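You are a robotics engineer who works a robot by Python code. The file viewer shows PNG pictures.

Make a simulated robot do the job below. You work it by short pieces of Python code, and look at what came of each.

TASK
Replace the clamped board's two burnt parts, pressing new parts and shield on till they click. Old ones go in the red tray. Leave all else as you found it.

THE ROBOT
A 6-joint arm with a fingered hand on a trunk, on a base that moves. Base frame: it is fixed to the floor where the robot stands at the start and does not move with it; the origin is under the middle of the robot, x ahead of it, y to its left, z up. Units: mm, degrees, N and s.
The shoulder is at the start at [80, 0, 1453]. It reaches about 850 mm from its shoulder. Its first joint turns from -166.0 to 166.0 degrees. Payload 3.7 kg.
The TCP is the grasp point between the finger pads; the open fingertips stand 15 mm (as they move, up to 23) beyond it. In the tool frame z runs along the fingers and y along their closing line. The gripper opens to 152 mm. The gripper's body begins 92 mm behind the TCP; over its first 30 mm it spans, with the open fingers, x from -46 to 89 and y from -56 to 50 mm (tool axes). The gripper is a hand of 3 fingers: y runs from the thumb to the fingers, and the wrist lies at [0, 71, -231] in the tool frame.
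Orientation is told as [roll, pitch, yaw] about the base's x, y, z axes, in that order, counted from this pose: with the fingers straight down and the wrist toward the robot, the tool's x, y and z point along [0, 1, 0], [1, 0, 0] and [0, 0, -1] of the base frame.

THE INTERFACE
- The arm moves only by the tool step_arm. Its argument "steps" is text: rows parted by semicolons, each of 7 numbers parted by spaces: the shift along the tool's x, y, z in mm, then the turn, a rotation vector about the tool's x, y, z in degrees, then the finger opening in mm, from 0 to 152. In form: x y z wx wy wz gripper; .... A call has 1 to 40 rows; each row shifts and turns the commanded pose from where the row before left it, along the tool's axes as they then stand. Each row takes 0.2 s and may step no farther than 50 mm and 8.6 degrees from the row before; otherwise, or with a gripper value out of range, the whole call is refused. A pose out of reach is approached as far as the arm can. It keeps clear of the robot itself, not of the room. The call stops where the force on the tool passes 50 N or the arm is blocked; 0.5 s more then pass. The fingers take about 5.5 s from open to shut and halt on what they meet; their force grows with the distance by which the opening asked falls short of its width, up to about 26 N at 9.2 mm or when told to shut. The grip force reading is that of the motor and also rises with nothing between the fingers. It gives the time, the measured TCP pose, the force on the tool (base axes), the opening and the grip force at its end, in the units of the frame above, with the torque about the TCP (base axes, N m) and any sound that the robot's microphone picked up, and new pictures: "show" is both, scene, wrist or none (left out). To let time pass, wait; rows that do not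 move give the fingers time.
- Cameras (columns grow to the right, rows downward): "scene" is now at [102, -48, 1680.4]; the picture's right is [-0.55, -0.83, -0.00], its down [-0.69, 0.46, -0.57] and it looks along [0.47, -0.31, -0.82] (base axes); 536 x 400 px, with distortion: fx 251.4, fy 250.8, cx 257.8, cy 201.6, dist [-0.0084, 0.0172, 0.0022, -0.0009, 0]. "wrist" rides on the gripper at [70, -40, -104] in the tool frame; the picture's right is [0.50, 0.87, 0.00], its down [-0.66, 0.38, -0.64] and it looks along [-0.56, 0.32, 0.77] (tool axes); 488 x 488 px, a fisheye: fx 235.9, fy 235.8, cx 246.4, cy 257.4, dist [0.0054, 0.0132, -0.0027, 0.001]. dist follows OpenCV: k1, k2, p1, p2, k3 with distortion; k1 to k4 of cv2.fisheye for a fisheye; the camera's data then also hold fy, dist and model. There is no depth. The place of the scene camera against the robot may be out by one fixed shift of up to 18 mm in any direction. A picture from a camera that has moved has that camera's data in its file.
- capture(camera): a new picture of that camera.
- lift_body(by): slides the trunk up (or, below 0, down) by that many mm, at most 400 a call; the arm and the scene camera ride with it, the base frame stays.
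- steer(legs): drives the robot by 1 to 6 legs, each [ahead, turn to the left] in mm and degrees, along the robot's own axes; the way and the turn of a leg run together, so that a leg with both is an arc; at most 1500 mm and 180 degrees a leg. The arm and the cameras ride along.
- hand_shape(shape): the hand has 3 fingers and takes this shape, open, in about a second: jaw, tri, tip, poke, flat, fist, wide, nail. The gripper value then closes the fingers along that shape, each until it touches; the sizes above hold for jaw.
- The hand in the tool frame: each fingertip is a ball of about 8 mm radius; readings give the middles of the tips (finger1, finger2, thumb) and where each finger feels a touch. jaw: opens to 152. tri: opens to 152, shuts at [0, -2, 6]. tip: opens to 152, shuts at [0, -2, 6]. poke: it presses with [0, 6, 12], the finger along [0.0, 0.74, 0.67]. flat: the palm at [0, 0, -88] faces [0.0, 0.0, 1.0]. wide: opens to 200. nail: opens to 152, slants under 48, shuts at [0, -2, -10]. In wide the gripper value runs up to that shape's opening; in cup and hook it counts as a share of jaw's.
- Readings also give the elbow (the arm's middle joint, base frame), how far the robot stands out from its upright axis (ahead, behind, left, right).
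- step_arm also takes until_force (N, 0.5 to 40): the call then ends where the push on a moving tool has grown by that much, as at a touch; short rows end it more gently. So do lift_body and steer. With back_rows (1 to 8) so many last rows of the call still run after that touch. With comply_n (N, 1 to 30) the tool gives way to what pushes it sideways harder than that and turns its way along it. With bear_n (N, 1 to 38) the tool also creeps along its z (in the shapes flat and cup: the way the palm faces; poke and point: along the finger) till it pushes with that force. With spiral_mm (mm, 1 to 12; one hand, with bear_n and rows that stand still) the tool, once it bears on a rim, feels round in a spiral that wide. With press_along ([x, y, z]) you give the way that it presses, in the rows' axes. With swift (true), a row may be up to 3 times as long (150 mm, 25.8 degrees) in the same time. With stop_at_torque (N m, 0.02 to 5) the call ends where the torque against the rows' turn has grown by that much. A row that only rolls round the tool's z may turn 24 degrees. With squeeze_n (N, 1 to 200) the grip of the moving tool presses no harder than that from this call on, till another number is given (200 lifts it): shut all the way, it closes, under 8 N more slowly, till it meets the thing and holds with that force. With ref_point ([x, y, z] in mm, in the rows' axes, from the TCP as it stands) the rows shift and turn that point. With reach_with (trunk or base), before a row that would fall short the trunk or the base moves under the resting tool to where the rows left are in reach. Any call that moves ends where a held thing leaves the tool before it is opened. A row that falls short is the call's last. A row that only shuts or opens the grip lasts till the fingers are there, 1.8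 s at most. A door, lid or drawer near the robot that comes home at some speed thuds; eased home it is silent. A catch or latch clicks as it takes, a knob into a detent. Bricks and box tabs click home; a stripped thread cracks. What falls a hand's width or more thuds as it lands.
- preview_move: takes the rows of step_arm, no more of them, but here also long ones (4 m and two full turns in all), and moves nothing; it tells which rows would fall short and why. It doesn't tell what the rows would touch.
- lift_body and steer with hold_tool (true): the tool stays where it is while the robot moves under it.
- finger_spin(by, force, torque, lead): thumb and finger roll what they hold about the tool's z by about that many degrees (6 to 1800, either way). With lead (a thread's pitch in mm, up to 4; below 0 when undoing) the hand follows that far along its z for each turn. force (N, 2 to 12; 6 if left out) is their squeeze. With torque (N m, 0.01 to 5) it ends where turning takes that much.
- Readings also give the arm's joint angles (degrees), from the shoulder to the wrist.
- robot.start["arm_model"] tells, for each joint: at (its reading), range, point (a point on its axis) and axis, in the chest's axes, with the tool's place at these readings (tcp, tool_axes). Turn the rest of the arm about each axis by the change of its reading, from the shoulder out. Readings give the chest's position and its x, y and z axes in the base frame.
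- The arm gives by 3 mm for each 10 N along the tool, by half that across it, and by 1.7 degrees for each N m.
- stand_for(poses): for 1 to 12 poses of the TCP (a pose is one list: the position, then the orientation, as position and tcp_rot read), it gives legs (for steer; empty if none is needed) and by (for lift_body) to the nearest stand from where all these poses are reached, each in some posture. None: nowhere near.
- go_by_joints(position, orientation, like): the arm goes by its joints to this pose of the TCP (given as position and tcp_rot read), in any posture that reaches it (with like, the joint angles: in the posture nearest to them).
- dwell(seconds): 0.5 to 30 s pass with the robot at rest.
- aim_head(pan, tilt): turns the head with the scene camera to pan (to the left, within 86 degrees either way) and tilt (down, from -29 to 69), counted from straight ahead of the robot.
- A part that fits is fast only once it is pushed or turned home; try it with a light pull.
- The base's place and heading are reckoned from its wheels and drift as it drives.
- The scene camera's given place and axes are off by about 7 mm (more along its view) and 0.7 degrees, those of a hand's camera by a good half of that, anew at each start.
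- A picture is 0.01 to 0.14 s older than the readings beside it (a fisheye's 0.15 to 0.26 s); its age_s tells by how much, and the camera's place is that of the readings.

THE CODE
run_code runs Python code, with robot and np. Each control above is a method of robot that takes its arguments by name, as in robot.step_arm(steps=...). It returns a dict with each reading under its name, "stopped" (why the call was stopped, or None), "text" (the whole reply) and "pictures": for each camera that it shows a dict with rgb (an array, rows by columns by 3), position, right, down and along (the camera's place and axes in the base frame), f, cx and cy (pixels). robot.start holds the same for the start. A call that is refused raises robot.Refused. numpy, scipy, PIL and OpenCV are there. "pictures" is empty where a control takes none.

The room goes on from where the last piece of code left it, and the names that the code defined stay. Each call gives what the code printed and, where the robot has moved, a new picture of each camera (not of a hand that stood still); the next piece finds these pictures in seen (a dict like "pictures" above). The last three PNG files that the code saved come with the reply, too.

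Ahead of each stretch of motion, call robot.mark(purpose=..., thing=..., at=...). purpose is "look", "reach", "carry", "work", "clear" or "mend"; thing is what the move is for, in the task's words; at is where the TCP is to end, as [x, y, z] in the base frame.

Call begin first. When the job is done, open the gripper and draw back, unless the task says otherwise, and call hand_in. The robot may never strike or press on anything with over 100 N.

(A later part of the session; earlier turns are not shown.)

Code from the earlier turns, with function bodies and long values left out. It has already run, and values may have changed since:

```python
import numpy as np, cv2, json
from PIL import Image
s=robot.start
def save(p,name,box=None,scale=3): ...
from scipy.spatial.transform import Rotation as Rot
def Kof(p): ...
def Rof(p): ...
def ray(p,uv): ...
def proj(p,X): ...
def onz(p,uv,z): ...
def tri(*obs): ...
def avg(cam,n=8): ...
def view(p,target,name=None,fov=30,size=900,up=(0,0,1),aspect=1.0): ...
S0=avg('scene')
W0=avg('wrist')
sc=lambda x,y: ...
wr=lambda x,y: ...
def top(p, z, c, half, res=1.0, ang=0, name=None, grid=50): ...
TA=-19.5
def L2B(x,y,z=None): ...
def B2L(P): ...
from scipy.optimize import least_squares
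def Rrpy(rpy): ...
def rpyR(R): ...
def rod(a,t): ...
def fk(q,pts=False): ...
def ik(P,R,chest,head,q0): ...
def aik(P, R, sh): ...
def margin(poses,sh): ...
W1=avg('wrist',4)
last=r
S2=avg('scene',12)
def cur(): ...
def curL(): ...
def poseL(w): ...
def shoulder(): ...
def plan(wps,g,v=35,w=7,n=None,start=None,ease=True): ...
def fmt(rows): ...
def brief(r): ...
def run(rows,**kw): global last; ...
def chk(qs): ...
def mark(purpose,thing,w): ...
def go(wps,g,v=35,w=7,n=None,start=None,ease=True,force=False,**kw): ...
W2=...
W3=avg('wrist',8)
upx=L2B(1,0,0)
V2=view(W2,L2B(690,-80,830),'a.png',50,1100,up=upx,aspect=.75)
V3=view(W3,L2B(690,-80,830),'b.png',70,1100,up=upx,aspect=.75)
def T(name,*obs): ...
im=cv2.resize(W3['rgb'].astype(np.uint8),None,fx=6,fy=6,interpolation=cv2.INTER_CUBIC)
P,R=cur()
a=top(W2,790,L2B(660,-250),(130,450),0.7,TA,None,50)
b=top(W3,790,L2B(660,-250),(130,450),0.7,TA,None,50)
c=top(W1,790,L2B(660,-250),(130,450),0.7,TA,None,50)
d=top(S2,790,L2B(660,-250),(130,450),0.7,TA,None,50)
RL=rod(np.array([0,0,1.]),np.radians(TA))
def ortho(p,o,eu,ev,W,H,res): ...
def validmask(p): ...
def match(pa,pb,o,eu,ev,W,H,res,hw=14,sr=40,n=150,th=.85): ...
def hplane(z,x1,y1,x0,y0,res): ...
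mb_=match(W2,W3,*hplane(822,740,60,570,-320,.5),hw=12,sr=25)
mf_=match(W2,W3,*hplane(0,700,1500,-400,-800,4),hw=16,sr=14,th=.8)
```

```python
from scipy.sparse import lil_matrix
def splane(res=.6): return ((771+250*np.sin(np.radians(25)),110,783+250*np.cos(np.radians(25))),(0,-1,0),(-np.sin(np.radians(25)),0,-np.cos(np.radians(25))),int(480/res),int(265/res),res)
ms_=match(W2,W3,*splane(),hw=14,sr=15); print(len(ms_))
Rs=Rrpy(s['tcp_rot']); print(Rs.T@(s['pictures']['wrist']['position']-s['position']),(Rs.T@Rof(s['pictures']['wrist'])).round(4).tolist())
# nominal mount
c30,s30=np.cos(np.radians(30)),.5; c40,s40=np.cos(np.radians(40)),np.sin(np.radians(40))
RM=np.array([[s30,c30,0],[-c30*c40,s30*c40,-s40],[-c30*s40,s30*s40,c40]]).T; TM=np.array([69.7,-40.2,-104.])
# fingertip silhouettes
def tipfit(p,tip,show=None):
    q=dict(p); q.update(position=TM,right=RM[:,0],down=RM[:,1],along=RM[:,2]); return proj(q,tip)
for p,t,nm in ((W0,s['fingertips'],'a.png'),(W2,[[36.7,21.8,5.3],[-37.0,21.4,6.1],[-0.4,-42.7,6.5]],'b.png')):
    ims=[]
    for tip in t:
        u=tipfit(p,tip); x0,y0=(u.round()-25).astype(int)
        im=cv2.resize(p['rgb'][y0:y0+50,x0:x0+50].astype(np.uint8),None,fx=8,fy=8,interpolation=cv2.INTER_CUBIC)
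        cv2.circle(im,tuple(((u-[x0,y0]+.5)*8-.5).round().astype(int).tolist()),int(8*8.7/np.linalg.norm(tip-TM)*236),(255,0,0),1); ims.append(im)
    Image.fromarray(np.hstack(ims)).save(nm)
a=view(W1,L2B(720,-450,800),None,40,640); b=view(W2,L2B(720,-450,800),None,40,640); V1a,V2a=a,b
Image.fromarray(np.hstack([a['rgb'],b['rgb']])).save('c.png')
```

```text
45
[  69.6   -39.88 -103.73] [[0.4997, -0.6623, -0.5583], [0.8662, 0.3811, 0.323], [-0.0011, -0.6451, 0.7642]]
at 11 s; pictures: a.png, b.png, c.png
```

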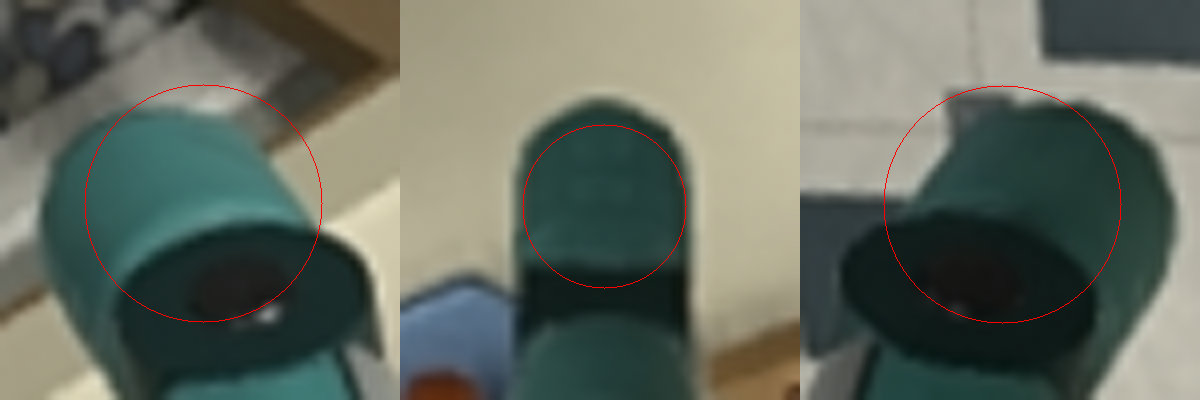

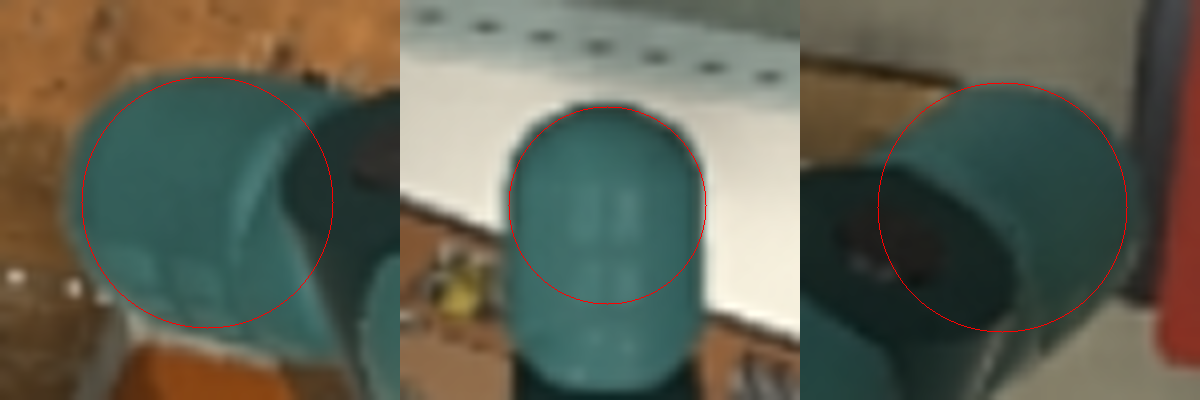

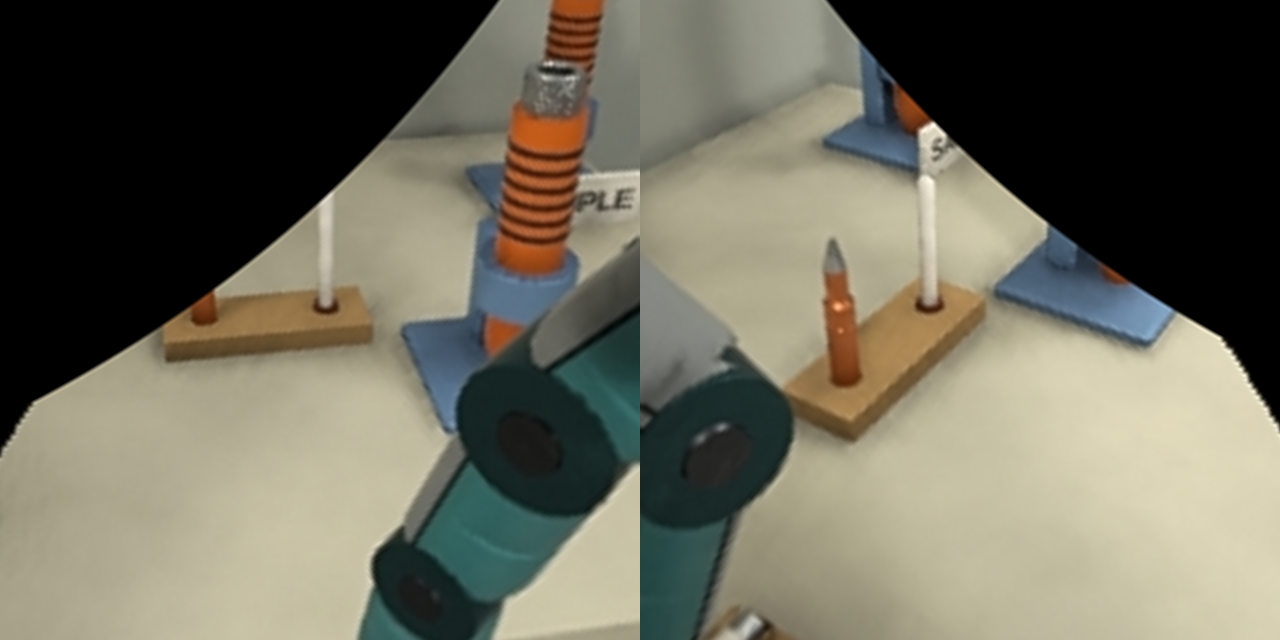

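```python
def back(V,p,uv): return proj(p,V['position']+ray(V,uv)*100)
def tcp_from_cam(p):
    U,_,Vt=np.linalg.svd(Rof(p)); R=U@Vt@RM.T; return np.array(p['position'])-R@TM,R
VW={}  # name -> dict(pic, priors)
def addview(name,p,extra=()):
    pri=[tcp_from_cam(p)]+list(extra)
    P=np.mean([a for a,b in pri],0); R=Rot.from_matrix([b for a,b in pri]).mean().as_matrix()
    VW[name]=dict(pic=p,P=P,R=R,n=len(pri))
addview('1',W1,[(np.array([200.2,-565.8,936.3]),Rrpy([.1,0,-39.5])),poseL((378.4,-464.95,934.2,-20,.1,0))])
addview('2',W2,[poseL((626.2,-159.3,925.6,71.9,-.2,.2)),poseL((625,-160,925,72))])
addview('3',W3,[poseL((683.8,-85,905.9,89.7,.1,-.1)),poseL((685,-85,905,90))])
TR=[] # tracks: (name, {view:uv}, sigma)
def addm(a,b,ms,tag,sig=.35):
    for m in ms: TR.append((tag,{a:m[0],b:m[1]},sig))
addm('2','3',mb_,'b');addm('2','3',ms_,'s');addm('2','3',mf_,'f')
for nm,u1,u2 in [('pen FL bot',(167,361),(853,441)),('pen FL top',(166,343),(852,424)),('pen FR top',(372,322),(985,299)),('pen BR top',(358,287),(930,276)),('hole',(326,307),(929,306)),('iron BL',(402,326),(996,288))]:
    TR.append((nm,{'1':back(V1a,W1,u1),'2':back(V2a,W2,(u2[0]-640,u2[1]))},.5))
def cam(name,P,R,he):
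    Rm=RM@Rot.from_rotvec(he[3:],degrees=True).as_matrix(); Rc=R@Rm
    q=dict(VW[name]['pic']) if isinstance(name,str) else dict(name)
    q.update(position=P+R@(TM+he[:3]),right=Rc[:,0],down=Rc[:,1],along=Rc[:,2]); return q
HE=np.zeros(6); C={}
TIPS=[([36.7,21.8,5.3],(-1.6,-.3)),([-37.0,21.4,6.1],(-.3,-.3)),([-0.4,-42.7,6.5],(1.2,.4))]
def ba(verbose=True,hesig=(1.5,.4)):
    global HE,XS
    names=list(VW); nv=len(names); ix={n:i for i,n in enumerate(names)}
    obs={n:[] for n in names}
    for j,(t,o,sg) in enumerate(TR):
        for n,uv in o.items(): obs[n].append((j,uv[0],uv[1],sg))
    obs={n:np.array(v) for n,v in obs.items() if v}
    loc={}
    for n,o in obs.items():
        q=dict(VW[n]['pic']); q.update(right=[1,0,0],down=[0,1,0],along=[0,0,1]); loc[n]=ray(q,o[:,1:3]).reshape(-1,3)
    wts={n:np.ones(len(o)) for n,o in obs.items()}
    def unpack(x):
        cs={};ps={}
        for n in names:
            d=x[6+6*ix[n]:12+6*ix[n]]; ps[n]=(VW[n]['P']+d[:3],Rot.from_rotvec(d[3:],degrees=True).as_matrix()@VW[n]['R']); cs[n]=cam(n,*ps[n],x[:6])
        return cs,ps
    def f(x,full=False):
        cs,ps=unpack(x); A=np.zeros((len(TR),3,3));b=np.zeros((len(TR),3))
        for n,o in obs.items():
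            d=loc[n]@Rof(cs[n]).T; M=np.eye(3)-d[:,:,None]*d[:,None,:]; j=o[:,0].astype(int)
            A[j]+=M; b[j]+=M@cs[n]['position']
        X=np.linalg.solve(A,b[...,None])[...,0]; res=[];E={}
        for n,o in obs.items():
            e=(proj(cs[n],X[o[:,0].astype(int)]).reshape(-1,2)-o[:,1:3])/o[:,3:4]; E[n]=e; res.append((e*wts[n][:,None]).ravel())
        if full: return X,E
        res+= [x[:3]/hesig[0],x[3:6]/hesig[1]]
        c0=cam(W0,np.zeros(3),np.eye(3),np.zeros(6)); c1=cam(W0,np.zeros(3),np.eye(3),x[:6])
        for t,dd in TIPS: res.append((proj(c1,t)-proj(c0,t)-dd)/1.0)
        for n in names:
            d=x[6+6*ix[n]:12+6*ix[n]]; k=np.sqrt(VW[n]['n']); res+=[d[:3]/1.1*k,d[3:]/.2*k]
        return np.concatenate(res)
    x=np.zeros(6+6*nv); x[:6]=HE
    for n in names: x[6+6*ix[n]:12+6*ix[n]]=VW[n].get('d',np.zeros(6))
    for it,c in enumerate((8,3,1.5,1.5)):
        X,E=f(x,True)
        for n in obs: wts[n]=1/(1+(np.linalg.norm(E[n],axis=1)/c)**2)
        o=least_squares(f,x,method='lm',max_nfev=8*len(x)); x=o.x
    X,E=f(x,True); HE=x[:6]; cs,ps=unpack(x); C.update(cs); XS=B2L(X)
    for n in names: VW[n]['d']=x[6+6*ix[n]:12+6*ix[n]]; VW[n]['pose']=ps[n]
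    if verbose:
        print('HE',HE)
        for n in names: print(n,VW[n]['d'],len(obs.get(n,[])),np.median(np.linalg.norm(E[n],axis=1)).round(2) if n in E else '')
ba()
for (t,o,sg),X in zip(TR,XS):
    if t not in 'bs': print(t,X)
print(np.sort(XS[[t[0]=='b' for t in TR],2]).round())
def T23(nm,a,b): return T(nm,(C['2'],back(V2,W2,a)),(C['3'],back(V3,W3,b)))
for a in [('knob far-left top',(443,280),(490,321)),('knob near-left top',(430,447),(481,507)),('knob near-right top',(497,442),(555,508)),('knob far-right top',(502,265),(552,315)),('knob nr bottom',(523,470),(571,524)),('board BR',(1027,193),(985,284)),('fuse',(792,409),(783,463)),('shield top',(915,121),(940,228))]: T23(*a)
```

```text
HE [ 0.72 -0.66 -1.04 -0.11  0.14  0.04]
1 [-0.01  0.03 -0.01 -0.01  0.    0.01] 6 0.35
2 [-0.03  0.1  -0.03 -0.04 -0.02 -0.2 ] 127 0.31
3 [ 0.05 -0.13  0.03  0.04  0.02  0.21] 121 0.39
f [227.79 514.32  30.73]
f [178.82 473.34   1.81]
f [315.1   97.37 266.95]
f [293.8   23.16 264.32]
f [332.79 -14.02 311.2 ]
f [276.6  142.62 259.46]
pen FL bot [ 719.9  -373.22  786.52]
pen FL top [ 719.85 -373.45  796.43]
pen FR top [ 719.04 -475.45  797.19]
pen BR top [ 749.81 -475.07  799.64]
hole [ 737.62 -455.72  797.34]
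iron BL [ 722.37 -492.33  791.68]
[800. 801. 802. 804. 804. 804. 814. 815. 816. 821. 821. 825. 828. 828. 828. 828. 828. 828. 828. 828. 828. 828. 828. 828. 828. 829. 829. 829. 829. 829. 829.
 830. 831. 831. 831. 831. 831. 831. 832. 833. 833. 834. 835. 835. 837. 838. 838. 839. 839. 840. 840. 840. 840. 840. 840. 840. 840. 840. 841. 841. 842. 842.
 842. 842. 842. 842. 843. 844. 848. 855.]
knob far-left top [689.3 -80.2 880.8] [array([ 0.2, -0.1]), array([-0.3,  0. ])]
knob near-left top [651.1 -80.6 882.4] [array([ 0.3, -0.1]), array([-0.5, -0. ])]
knob near-right top [650.4 -93.  880.2] [array([-0.3,  0.1]), array([ 0.5, -0. ])]
knob far-right top [689.6 -92.4 879.5] [array([ 0.1, -0. ]), array([-0.1,  0. ])]
knob nr bottom [649.4 -93.7 871.5] [array([-0.6,  0.2]), array([ 0.8, -0.1])]
board BR [ 713. -185.  828.] [array([-0.1,  0.1]), array([ 0.2, -0.1])]
fuse [ 668.9 -134.2  839.2] [array([-0.,  0.]), array([ 0., -0.])]
shield top [ 709.  -168.7  861.7] [array([ 0.1, -0.1]), array([-0.2,  0.1])]
at 11 s; pictures: none, as the robot has not moved
```

```python
CMD=np.array([685,-85,905,90,0,0.])
def goc(wps,g,**kw):
    # rows counted from the last commanded pose
    global CMD
    r=go(wps,g,start=CMD,**kw)
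    if r is not None:
        CMD=np.array((list(wps[-1])+[0,0])[:6],float) if not r['stopped'] else curL()
    return r
def snap(name,n=8,usecmd=True):
    p=avg('wrist',n); p['state']={k:v for k,v in last.items() if k!='pictures'}
    addview(name,p,[cur()]+([poseL(CMD)] if usecmd else []))
    P,R=tcp_from_cam(p); print('cam-derived TCP',B2L(P),rpyR(RL.T@R),'cmd',CMD)
    C[name]=cam(name,VW[name]['P'],VW[name]['R'],HE); return p
def link(a,b,board=True,sheet=True,table=False,zb=828):
    k=[]
    if board: m=match(C[a],C[b],*hplane(zb,735,60,570,-320,.45),hw=12,sr=16,n=120); addm(a,b,m,'b');k.append(len(m))
    if sheet: m=match(C[a],C[b],*splane(),hw=14,sr=12,n=80); addm(a,b,m,'s');k.append(len(m))
    if table: m=match(C[a],C[b],*hplane(798,780,-180,560,-560,.5),hw=12,sr=12,n=60); addm(a,b,m,'t');k.append(len(m))
    print('link',a,b,k)
mark('reach','shield',(670,-78.5,879))
goc([(670,-78.5,892,89.5)],46,v=12)
W4=snap('4'); link('4','3'); link('4','2'); ba()
print(np.sort(XS[[t[0]=='b' and '4' in t[1] and '2' in t[1] for t in TR],2]).round())
for a in [('knob far-left top',(443,280),(490,321)),('knob near-right top',(497,442),(555,508)),('board BR',(1027,193),(985,284)),('fuse',(792,409),(783,463)),('shield top',(915,121),(940,228))]: T23(*a)
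Image.fromarray(np.hstack([top(C[k],880,L2B(670,-86),(50,35),0.16,TA,None,10) for k in '234'])).save('a.png')
```

```text
pitch min -98 roll -93..-92 reach max 498
L [668.5 -79.  892.2  89.6   0.1  -0.1] F [0.5, 0.7, 0.1] T [0.0, 0.03, -0.03] w 47.1 gf 0.0 t 11.7
   shape: jaw | fingertips: [[26.8, 15.0, 6.7], [-27.3, 14.8, 5.8], [-0.1, -30.9, 6.5]] | joint angles: [-23.3, 12.0, 0.0, 84.8, -40.2, -97.5, -91.8] | joints allow a turn about the tool's z of: [30.0, -70.0] | chest position: [213.3, -76.2, 1453.4]
cam-derived TCP [669.99 -77.98 891.58] [ 0.08 -0.12 89.69] cmd [670.  -78.5 892.   89.5   0.    0. ]
link 4 3 [96, 64]
link 4 2 [37, 18]
HE [ 0.47 -0.96 -1.3  -0.01  0.3  -0.12]
1 [-0.    0.    0.03 -0.01 -0.    0.01] 6 0.33
2 [-0.72  0.52 -0.43 -0.08  0.03 -0.28] 182 0.3
3 [-0.66  0.58 -0.67  0.02  0.07  0.13] 281 0.19
4 [ 1.38 -1.11  1.07  0.07 -0.07  0.2 ] 215 0.12
[807. 814. 818. 819. 825. 827. 827. 827. 827. 828. 828. 829. 829. 830. 830. 830. 830. 831. 832. 832. 835. 835. 837. 837. 838. 838. 839. 839. 839. 840. 840.
 840. 840. 840. 841. 841. 842.]
knob far-left top [688.4 -79.8 879.9] [array([ 0.2, -0.1]), array([-0.3,  0. ])]
knob near-right top [649.4 -92.7 879.5] [array([-0.3,  0.1]), array([ 0.5, -0. ])]
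board BR [ 712.4 -184.8  827.1] [array([-0.1,  0.1]), array([ 0.2, -0.1])]
fuse [ 667.9 -134.   838.3] [array([-0.,  0.]), array([ 0.1, -0. ])]
shield top [ 708.3 -168.4  860.9] [array([ 0.1, -0.1]), array([-0.2,  0.1])]
at 12 s; pictures: scene, wrist, a.png
```

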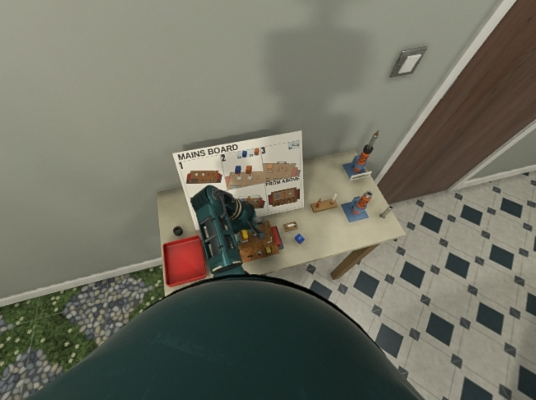

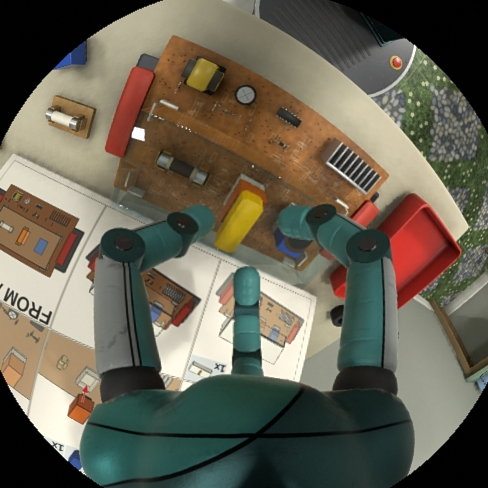

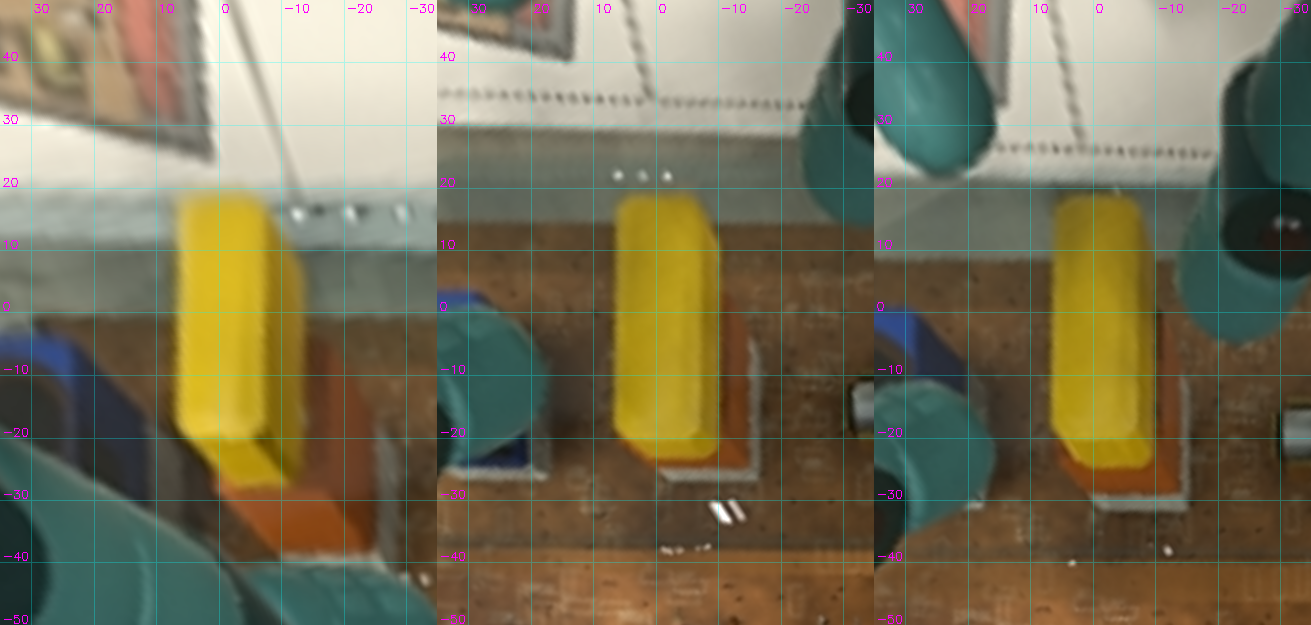

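```python
goc([(668.7,-78,879,89.5)],42,v=5,until_force=4)
def grip(g,n=1,**kw): return run([[0,0,0,0,0,0,g]]*n,**kw)
grip(0,3)
W5=snap('5')
view(W5,L2B(670,-86,865),'a.png',80,1100,up=upx,aspect=.7);
```

```text
pitch min -97 roll -91..-90 reach max 504
L [669.4 -78.3 884.5  89.6   0.1  -0.1] F [-0.2, -0.3, 1.6] T [-0.03, 0.02, 0.0] w 40.9 gf 0.0 t 13.2
   shape: jaw | fingertips: [[24.7, 15.0, 6.2], [-24.0, 14.0, 6.0], [0.5, -29.2, 5.8]] | touch: [[24.3, 14.9, 16.0], [-25.2, 12.2, 16.2], [-1.0, -29.9, 15.9]] | joint angles: [-23.3, 12.1, 0.0, 83.1, -40.1, -96.3, -90.8] | joints allow a turn about the tool's z of: [30.0, -70.0] | chest position: [213.1, -76.0, 1453.4] | stopped in row 5: the force on the tool changed by as much as was asked; the commanded pose now lies on the row's line, as far along as the tool got
L [669.2 -79.5 884.4  89.6   0.1  -0.1] F [0.1, -2.0, -0.1] T [-0.03, 0.01, 0.07] w 14.9 gf 26.2 t 15.8
   mean force: [0.05, -0.14, 2.5] | shape: jaw | fingertips: [[5.3, 2.3, 4.7], [-4.5, 2.9, 5.0], [0.4, -20.7, 5.4]] | touch: [-, -, [-0.1, -17.6, 6.1]] | joint angles: [-23.2, 12.0, 0.0, 83.1, -40.1, -96.1, -90.7] | joints allow a turn about the tool's z of: [30.0, -70.0] | chest position: [213.6, -76.7, 1453.4]
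cam-derived TCP [670.03 -78.55 882.94] [ 0.09 -0.2  89.69] cmd [669.44 -78.33 884.5   89.6    0.1   -0.1 ]
at 16 s; pictures: scene, wrist, a.png
```

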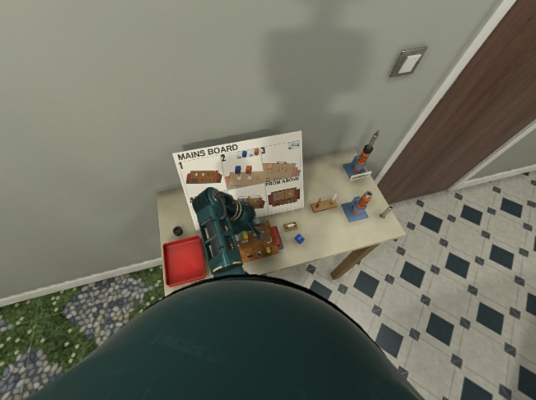

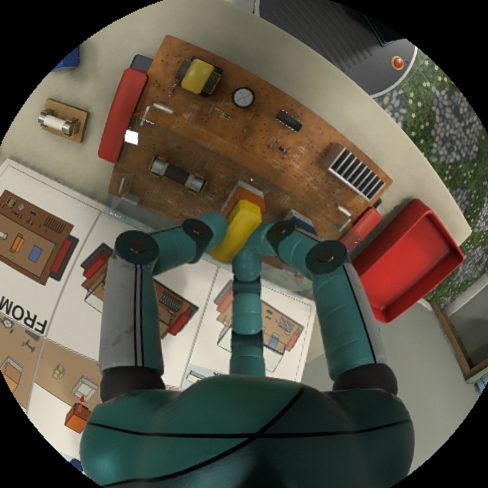

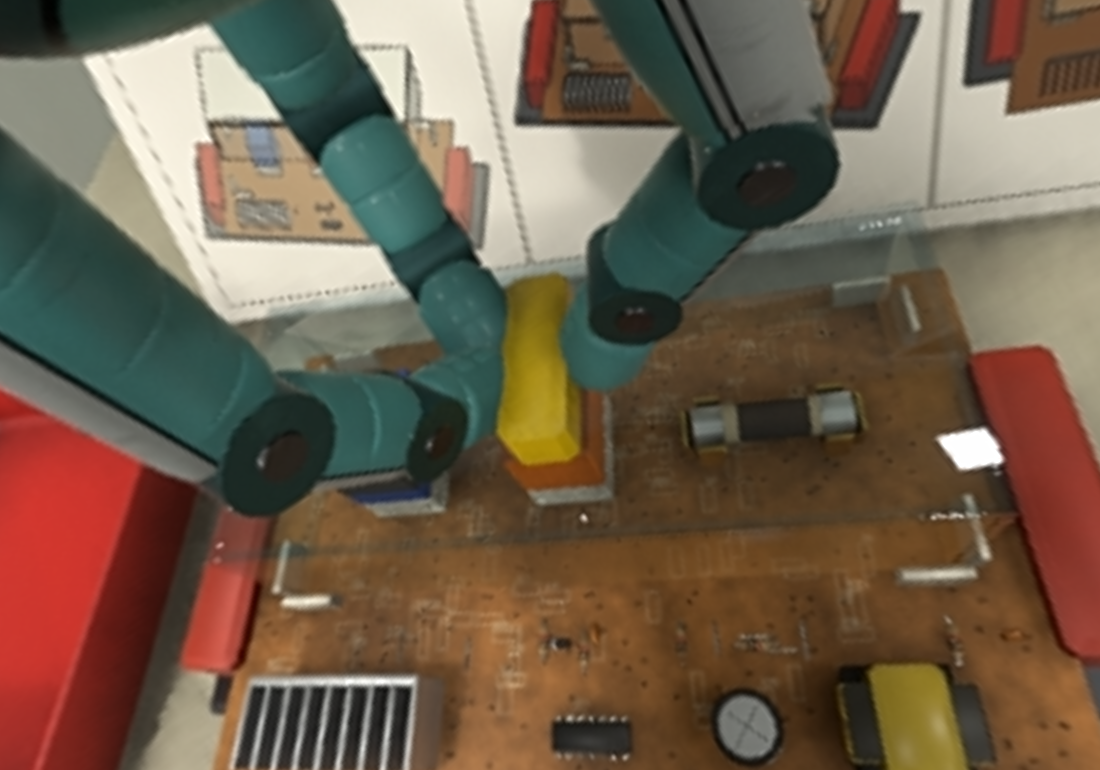

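```python
def dwell(t=0.8):
    global last
    last=robot.dwell(seconds=t); brief(last); return last
dwell(1)
link('5','4');link('5','3');link('5','2');ba()
for a in [('knob far-left top',(443,280),(490,321)),('knob near-right top',(497,442),(555,508)),('board BR',(1027,193),(985,284)),('fuse',(792,409),(783,463)),('shield top',(915,121),(940,228))]: T23(*a)
print(B2L(VW['5']['pose'][0]))
Image.fromarray(np.hstack([top(C[k],881,L2B(670,-86),(50,35),0.16,TA,None,10) for k in '245'])).save('a.png')
save(avg('wrist'),'b.png',(170,170,330,310),7)
```

```text
L [669.2 -79.5 884.4  89.6   0.1  -0.1] F [1.8, -2.8, 0.9] T [-0.05, 0.03, 0.02] w 14.9 gf 26.3 t 16.8
   mean force: [1.02, -1.79, -0.08] | shape: jaw | fingertips: [[5.3, 2.3, 4.7], [-4.5, 2.9, 5.0], [0.4, -20.7, 5.4]] | touch: [-, -, [0.0, -16.7, 6.1]] | joint angles: [-23.2, 12.0, 0.0, 83.1, -40.1, -96.1, -90.7] | chest position: [213.5, -76.7, 1453.4]
link 5 4 [102, 69]
link 5 3 [98, 52]
link 5 2 [42, 15]
HE [ 0.5  -0.96 -1.29 -0.02  0.29 -0.13]
1 [ 0.    0.    0.03 -0.01 -0.    0.  ] 6 0.34
2 [-0.68  0.56 -0.37 -0.08  0.04 -0.34] 239 0.27
3 [-0.62  0.51 -0.63  0.03  0.07  0.08] 431 0.18
4 [ 1.36 -1.14  1.11  0.04 -0.12  0.15] 386 0.14
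5 [-0.05  0.07 -0.12  0.02  0.03  0.15] 378 0.17
knob far-left top [688.4 -79.9 880.2] [array([ 0.2, -0.1]), array([-0.3,  0. ])]
knob near-right top [649.4 -92.8 879.7] [array([-0.3,  0.1]), array([ 0.5, -0. ])]
board BR [ 712.2 -184.9  827.3] [array([-0.1,  0.1]), array([ 0.2, -0.1])]
fuse [ 667.9 -134.1  838.5] [array([-0.,  0.]), array([ 0.1, -0. ])]
shield top [ 708.2 -168.5  861.1] [array([ 0.1, -0.1]), array([-0.2,  0.1])]
[669.49 -78.73 883.82]
at 17 s; pictures: scene, wrist, a.png, b.png
```

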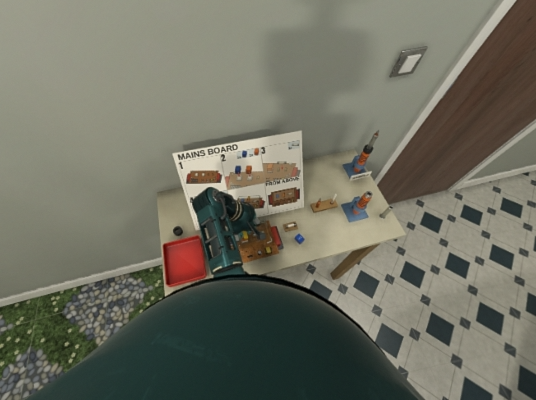

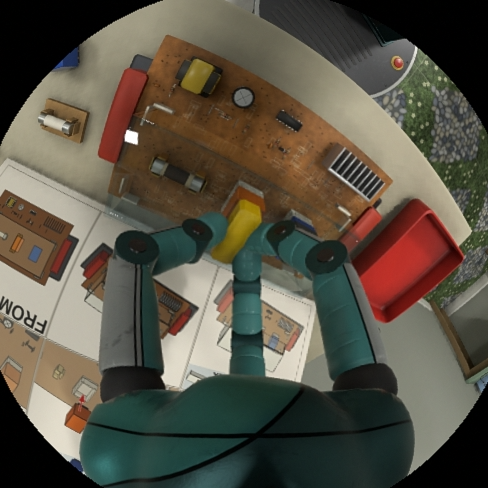

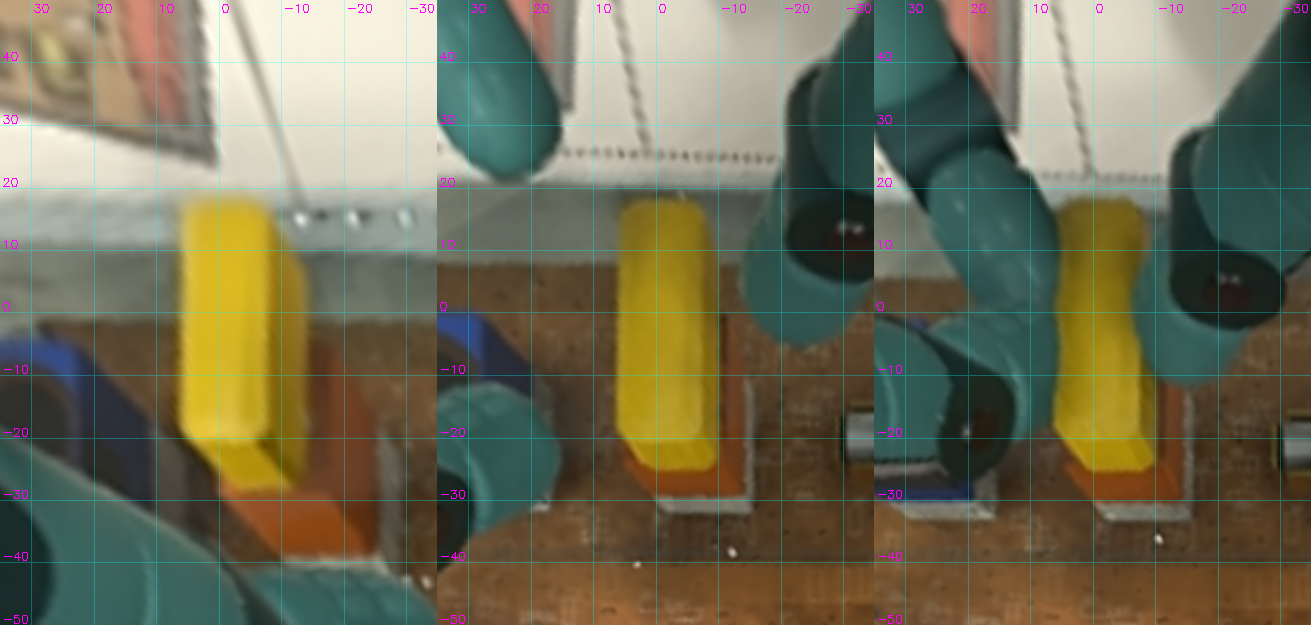

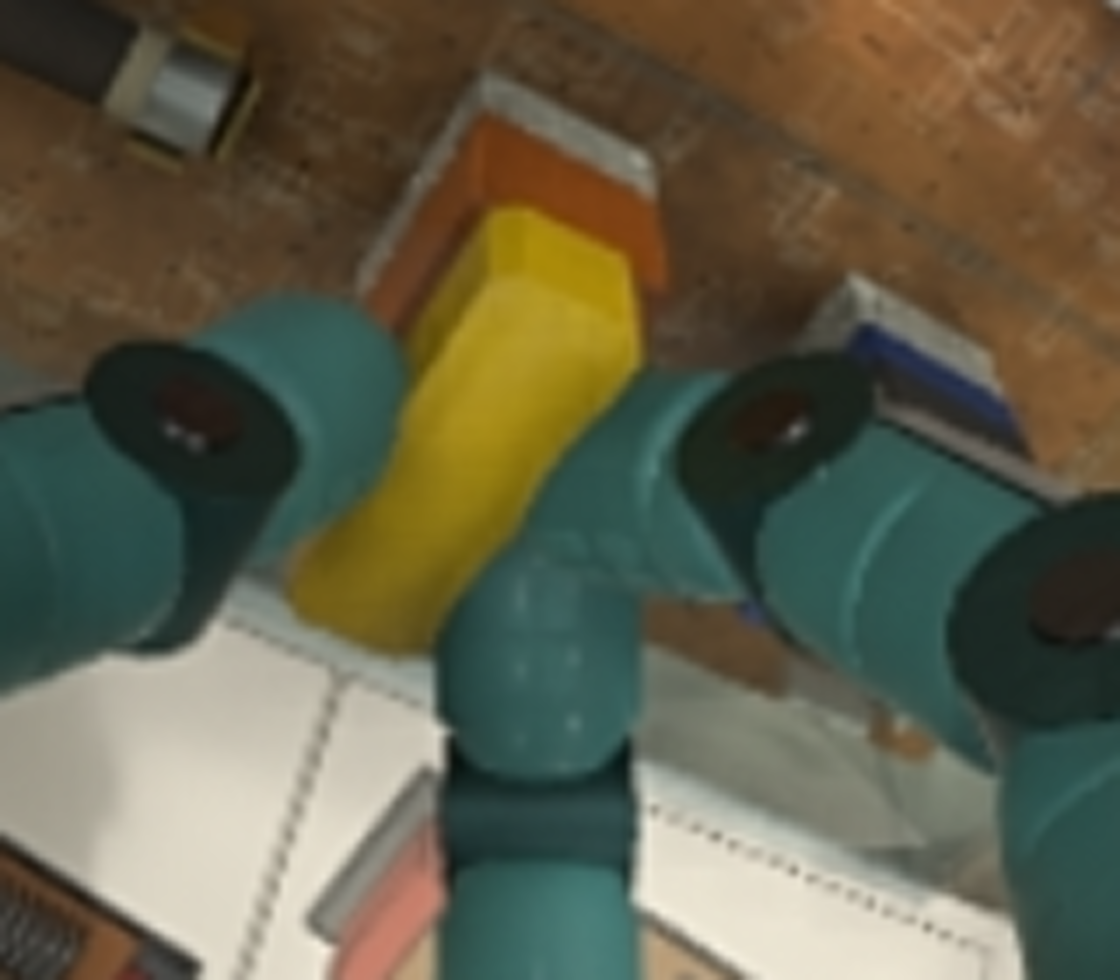

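```python
mark('mend','shield',(669,-84,884))
CMD=np.array([669.5,-78.7,884,89.7,0,0])
run([[0,0,0,0,0,0,30],[0,-2.7,-.3,0,0,0,30],[0,-2.8,-.2,0,0,0,30],[0,0,0,0,0,0,0],[0,0,0,0,0,0,0],[0,0,0,0,0,0,0]])
CMD[1]-=5.5;CMD[2]+=.5
W6=snap('6')
view(W6,L2B(670,-86,865),'a.png',80,1100,up=upx,aspect=.7);
```

```text
L [669.4 -81.6 884.9  89.8   0.1  -0.2] F [1.8, 5.2, 1.0] T [0.03, -0.06, 0.0] w 26.6 gf 26.2 t 19.8
   mean force: [1.36, 4.66, 1.75] | shape: jaw | fingertips: [[6.7, 4.2, 0.5], [-6.5, 4.3, 1.6], [-1.0, -20.4, 4.2]] | touch: [[5.8, -1.5, 4.5], [-6.1, -0.4, 5.5], [0.3, -15.3, 3.5]] | joint angles: [-22.6, 11.8, 0.0, 83.6, -39.9, -96.0, -91.4] | joints allow a turn about the tool's z of: [40.0, -70.0] | chest position: [212.4, -74.9, 1452.6] | heard: pop
cam-derived TCP [670.47 -81.14 884.65] [-0.02 -0.31 89.68] cmd [669.5 -84.2 884.5  89.7   0.    0. ]
at 20 s; pictures: scene, wrist, a.png
```

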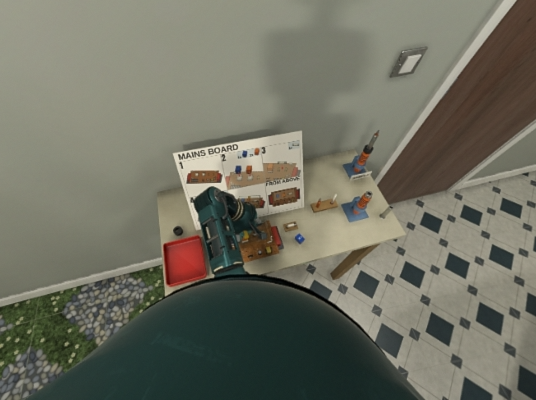

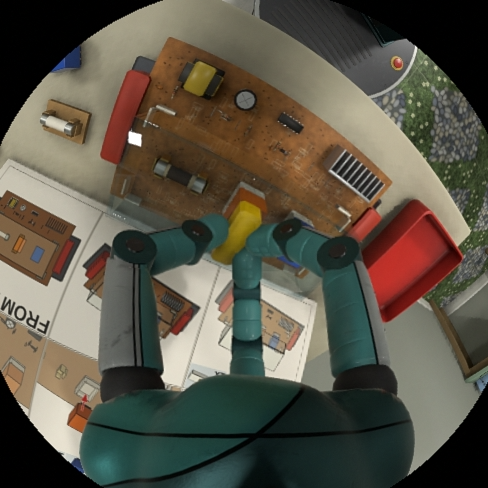

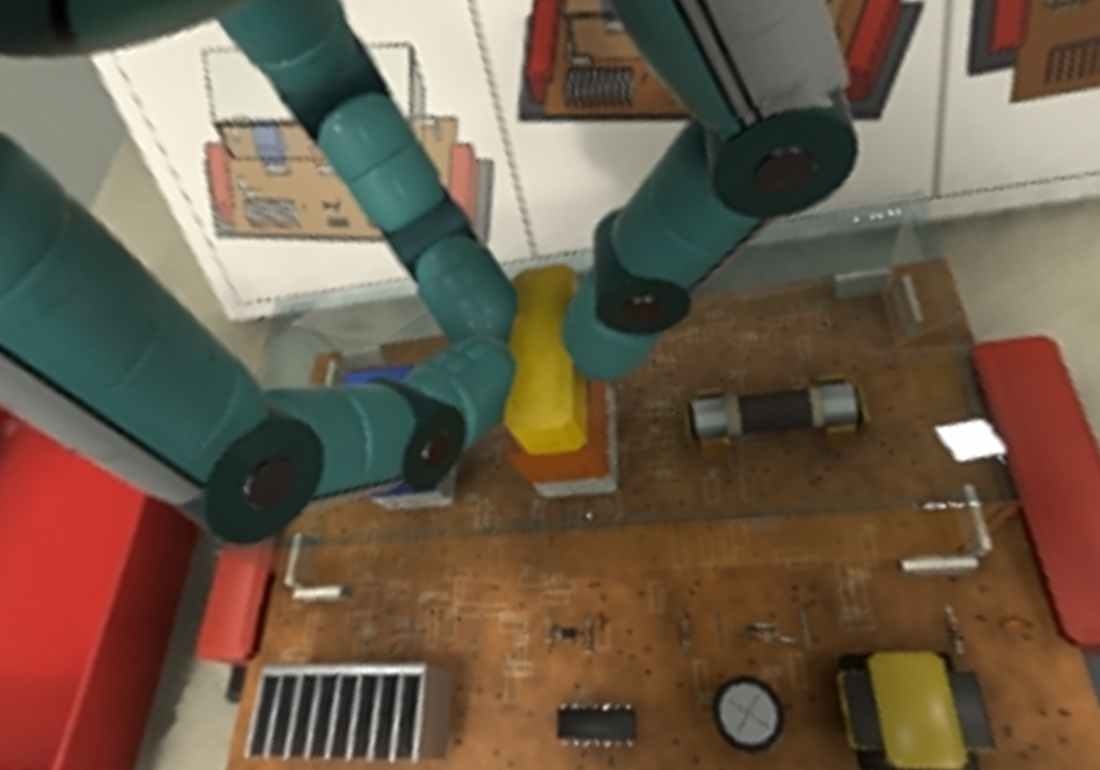

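```python
mark('carry','shield',(669.5,-83,936))
goc([(669.5,-83.2,888,89.7),(669.5,-83.2,936,89.7)],0,v=7)
W7=snap('7')
view(W7,L2B(670,-86,890),'a.png',100,1200,up=upx,aspect=.7);
```

```text
pitch min -104 roll -99..-92 reach max 499
L [668.3 -82.9 934.9  89.7   0.1  -0.1] F [0.2, 0.1, -0.7] T [0.02, 0.02, 0.03] w 26.3 gf 25.7 t 22.3
   shape: jaw | fingertips: [[6.7, 4.2, 0.5], [-6.5, 4.3, 1.6], [-1.0, -20.4, 4.2]] | touch: [[7.1, -1.3, 3.9], [-6.1, -1.5, 4.8], [0.0, -15.4, 4.1]] | joint angles: [-22.5, 12.4, 0.0, 93.8, -41.3, -104.1, -98.6] | joints allow a turn about the tool's z of: [20.0, -70.0] | chest position: [213.5, -76.4, 1452.7]
cam-derived TCP [670.5  -83.02 933.18] [ 0.07 -0.24 89.67] cmd [669.5 -83.2 936.   89.7   0.    0. ]
at 22 s; pictures: scene, wrist, a.png
```

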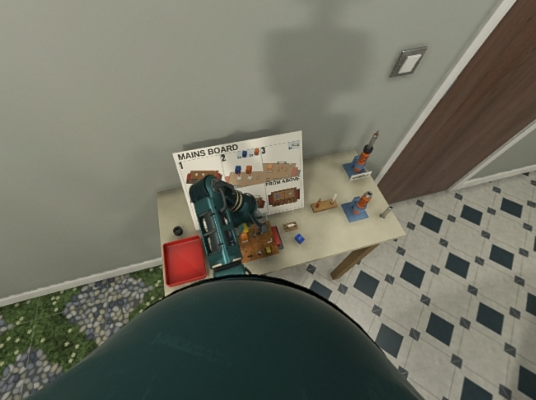

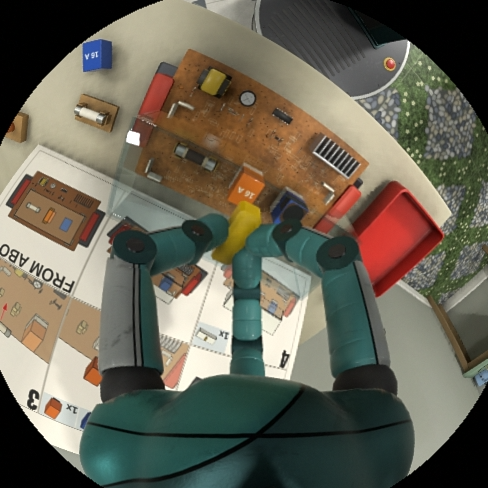

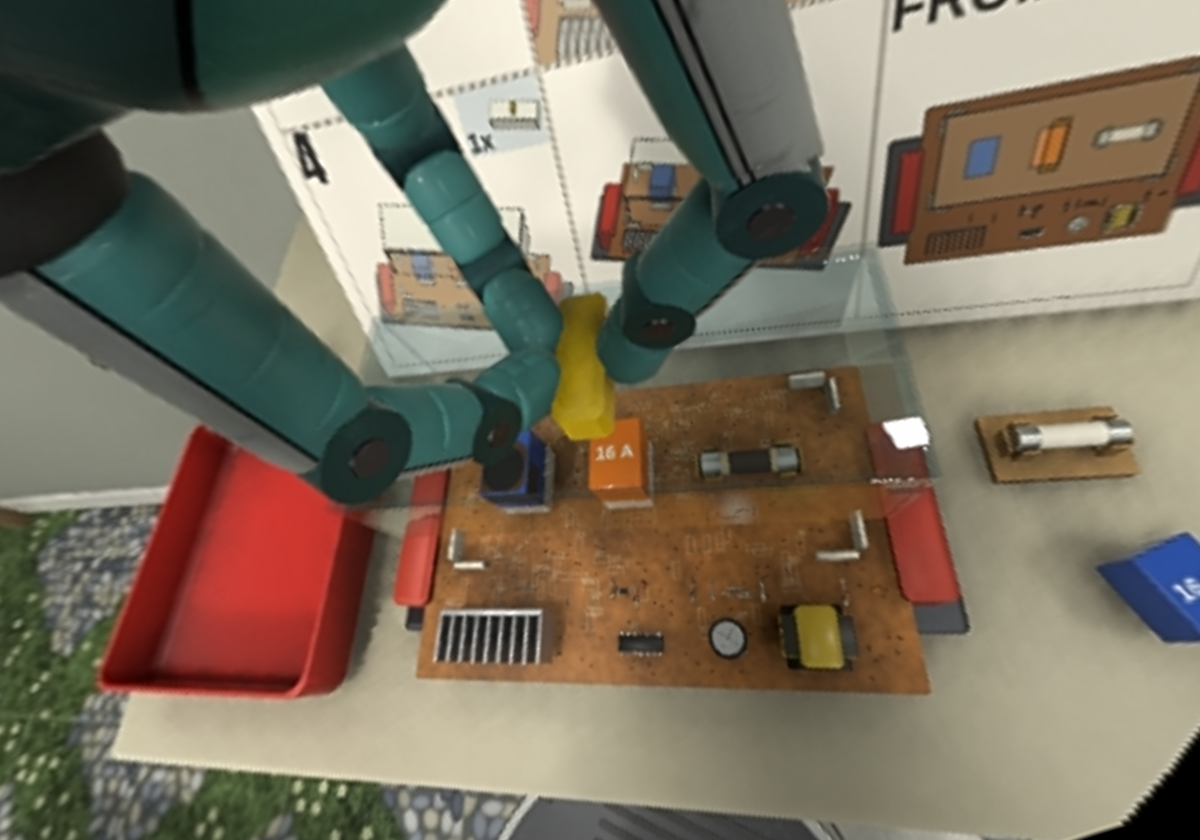

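```python
print(aik(*poseL((606,-415,840,82)),shoulder()))
mark('carry','shield',(606,-415,852))
goc([(640,-240,932,87),(610,-385,905,83),(606,-415,878,82)],0,v=30)
W8=snap('8')
link('7','2',table=True);link('7','3',table=True);link('8','2',table=True);link('8','7',table=True);ba()
Image.fromarray(np.vstack([top(C[k],796,L2B(650,-350),(120,250),0.4,TA,None,50) for k in '28'])).save('a.png')
print(np.sort(XS[[t[0]=='t' and '8' in t[1] for t in TR],2]).round())
print(np.sort(XS[[t[0]=='b' and '7' in t[1] and '2' in t[1] for t in TR],2]).round())
```

```text
[  64.75   30.72   43.08  -39.22  -54.04 -109.18  587.32]
pitch min -103 roll -121..-100 reach max 563
L [ 602.8 -414.   876.3   81.6    0.1   -0.3] F [0.6, 0.2, -1.5] T [0.0, 0.01, 0.01] w 26.9 gf 25.9 t 25.9
   shape: jaw | fingertips: [[6.7, 4.2, 0.5], [-6.5, 4.3, 1.6], [-0.7, -20.5, 3.5]] | touch: [[6.3, -1.5, 4.1], [-5.5, -1.7, 3.8], [-0.1, -16.2, 4.5]] | joint angles: [25.2, 27.1, 0.0, 58.0, -34.9, -63.4, -117.1] | joints allow a turn about the tool's z of: [40.0, -40.0] | chest position: [213.4, -76.6, 1452.7]
cam-derived TCP [ 605.11 -414.75  875.41] [ 0.04 -0.37 81.6 ] cmd [ 606. -415.  878.   82.    0.    0.]
link 7 2 [48, 21, 10]
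link 7 3 [89, 52, 31]
link 8 2 [6, 17, 7]
link 8 7 [5, 16, 4]
HE [ 0.29 -1.1  -1.2  -0.01  0.38 -0.19]
1 [ 0.02 -0.03  0.06 -0.01 -0.01 -0.  ] 6 0.36
2 [-1.06  0.14 -0.22 -0.07  0.04 -0.4 ] 348 0.31
3 [-0.41  0.32 -0.56  0.04  0.08  0.04] 603 0.16
4 [ 1.44 -1.24  1.08  0.05 -0.12  0.11] 386 0.15
5 [ 0.02 -0.02 -0.22  0.03  0.03  0.11] 378 0.17
6 [0. 0. 0. 0. 0. 0.] 0 
7 [ 0.04  0.63 -0.03  0.04 -0.05  0.02] 276 0.19
8 [-0.04  0.21 -0.1  -0.08  0.05  0.18] 55 0.6
[794. 795. 795. 797. 799. 799. 799. 799. 801. 801. 803.]
[801. 801. 806. 811. 811. 813. 813. 814. 824. 825. 826. 826. 826. 826. 826. 826. 827. 827. 827. 827. 828. 829. 829. 830. 831. 833. 833. 833. 833. 834. 834.
 834. 834. 838. 838. 838. 838. 838. 838. 839. 840. 840. 840. 841. 841. 841. 842. 842.]
at 26 s; pictures: scene, wrist, a.png
```

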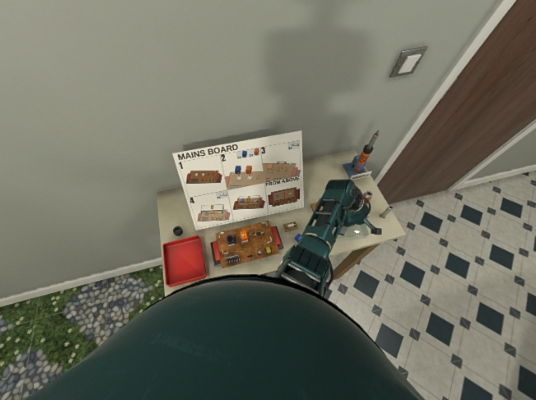

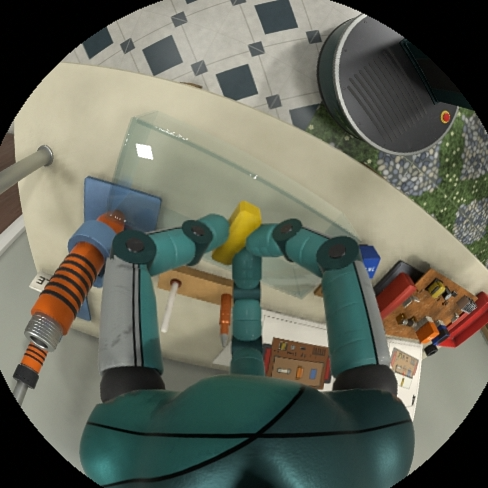

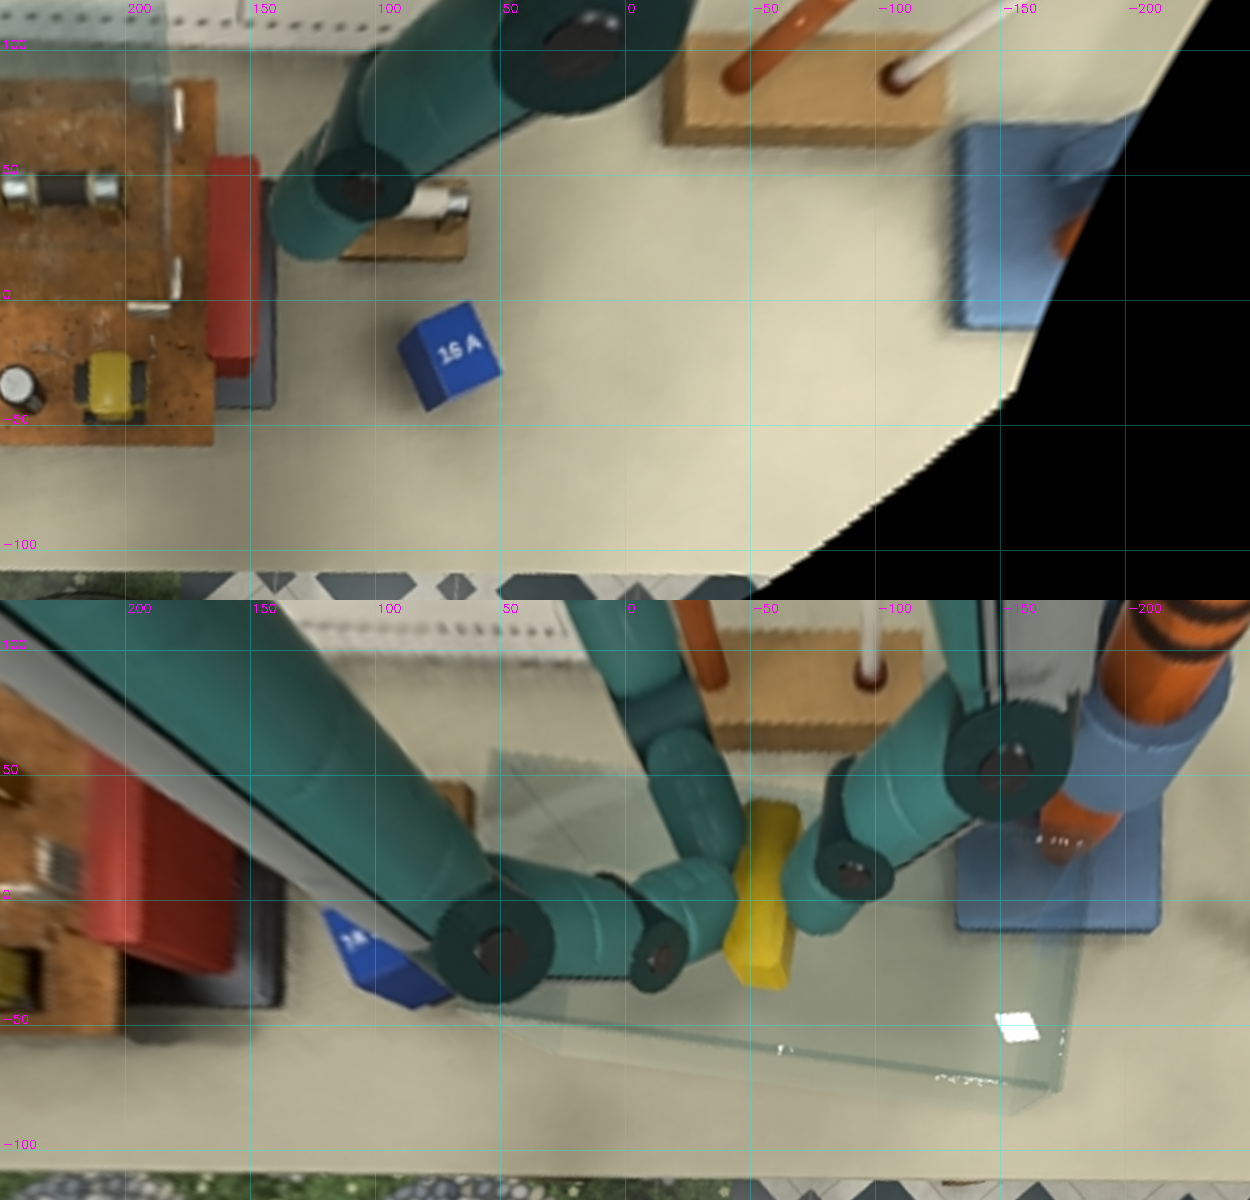

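```python
goc([(603,-415,856,82),(603,-415,842,82)],0,v=4,until_force=3)
W9=snap('9')
```

```text
pitch min -63 roll -117..-110 reach max 584
L [ 601.3 -414.4  854.9   81.6    0.1   -0.3] F [0.6, -0.5, 1.3] T [0.03, 0.0, 0.01] w 26.8 gf 26.2 t 28.2
   shape: jaw | fingertips: [[6.7, 4.2, 0.5], [-7.0, 3.7, 1.9], [-0.7, -20.5, 3.5]] | touch: [[5.9, -1.1, 4.1], [-6.1, -0.1, 3.5], [-0.1, -15.9, 4.2]] | joint angles: [25.5, 28.4, 0.0, 50.9, -36.7, -58.6, -113.5] | joints allow a turn about the tool's z of: [30.0, -40.0] | chest position: [213.3, -76.8, 1452.7] | stopped in row 9: the force on the tool changed by as much as was asked; the commanded pose now lies on the row's line, as far along as the tool got
cam-derived TCP [ 601.4  -414.78  853.7 ] [ 0.09 -0.44 81.51] cmd [ 601.34 -414.44  854.9    81.6     0.1    -0.3 ]
at 28 s; pictures: scene, wrist
```

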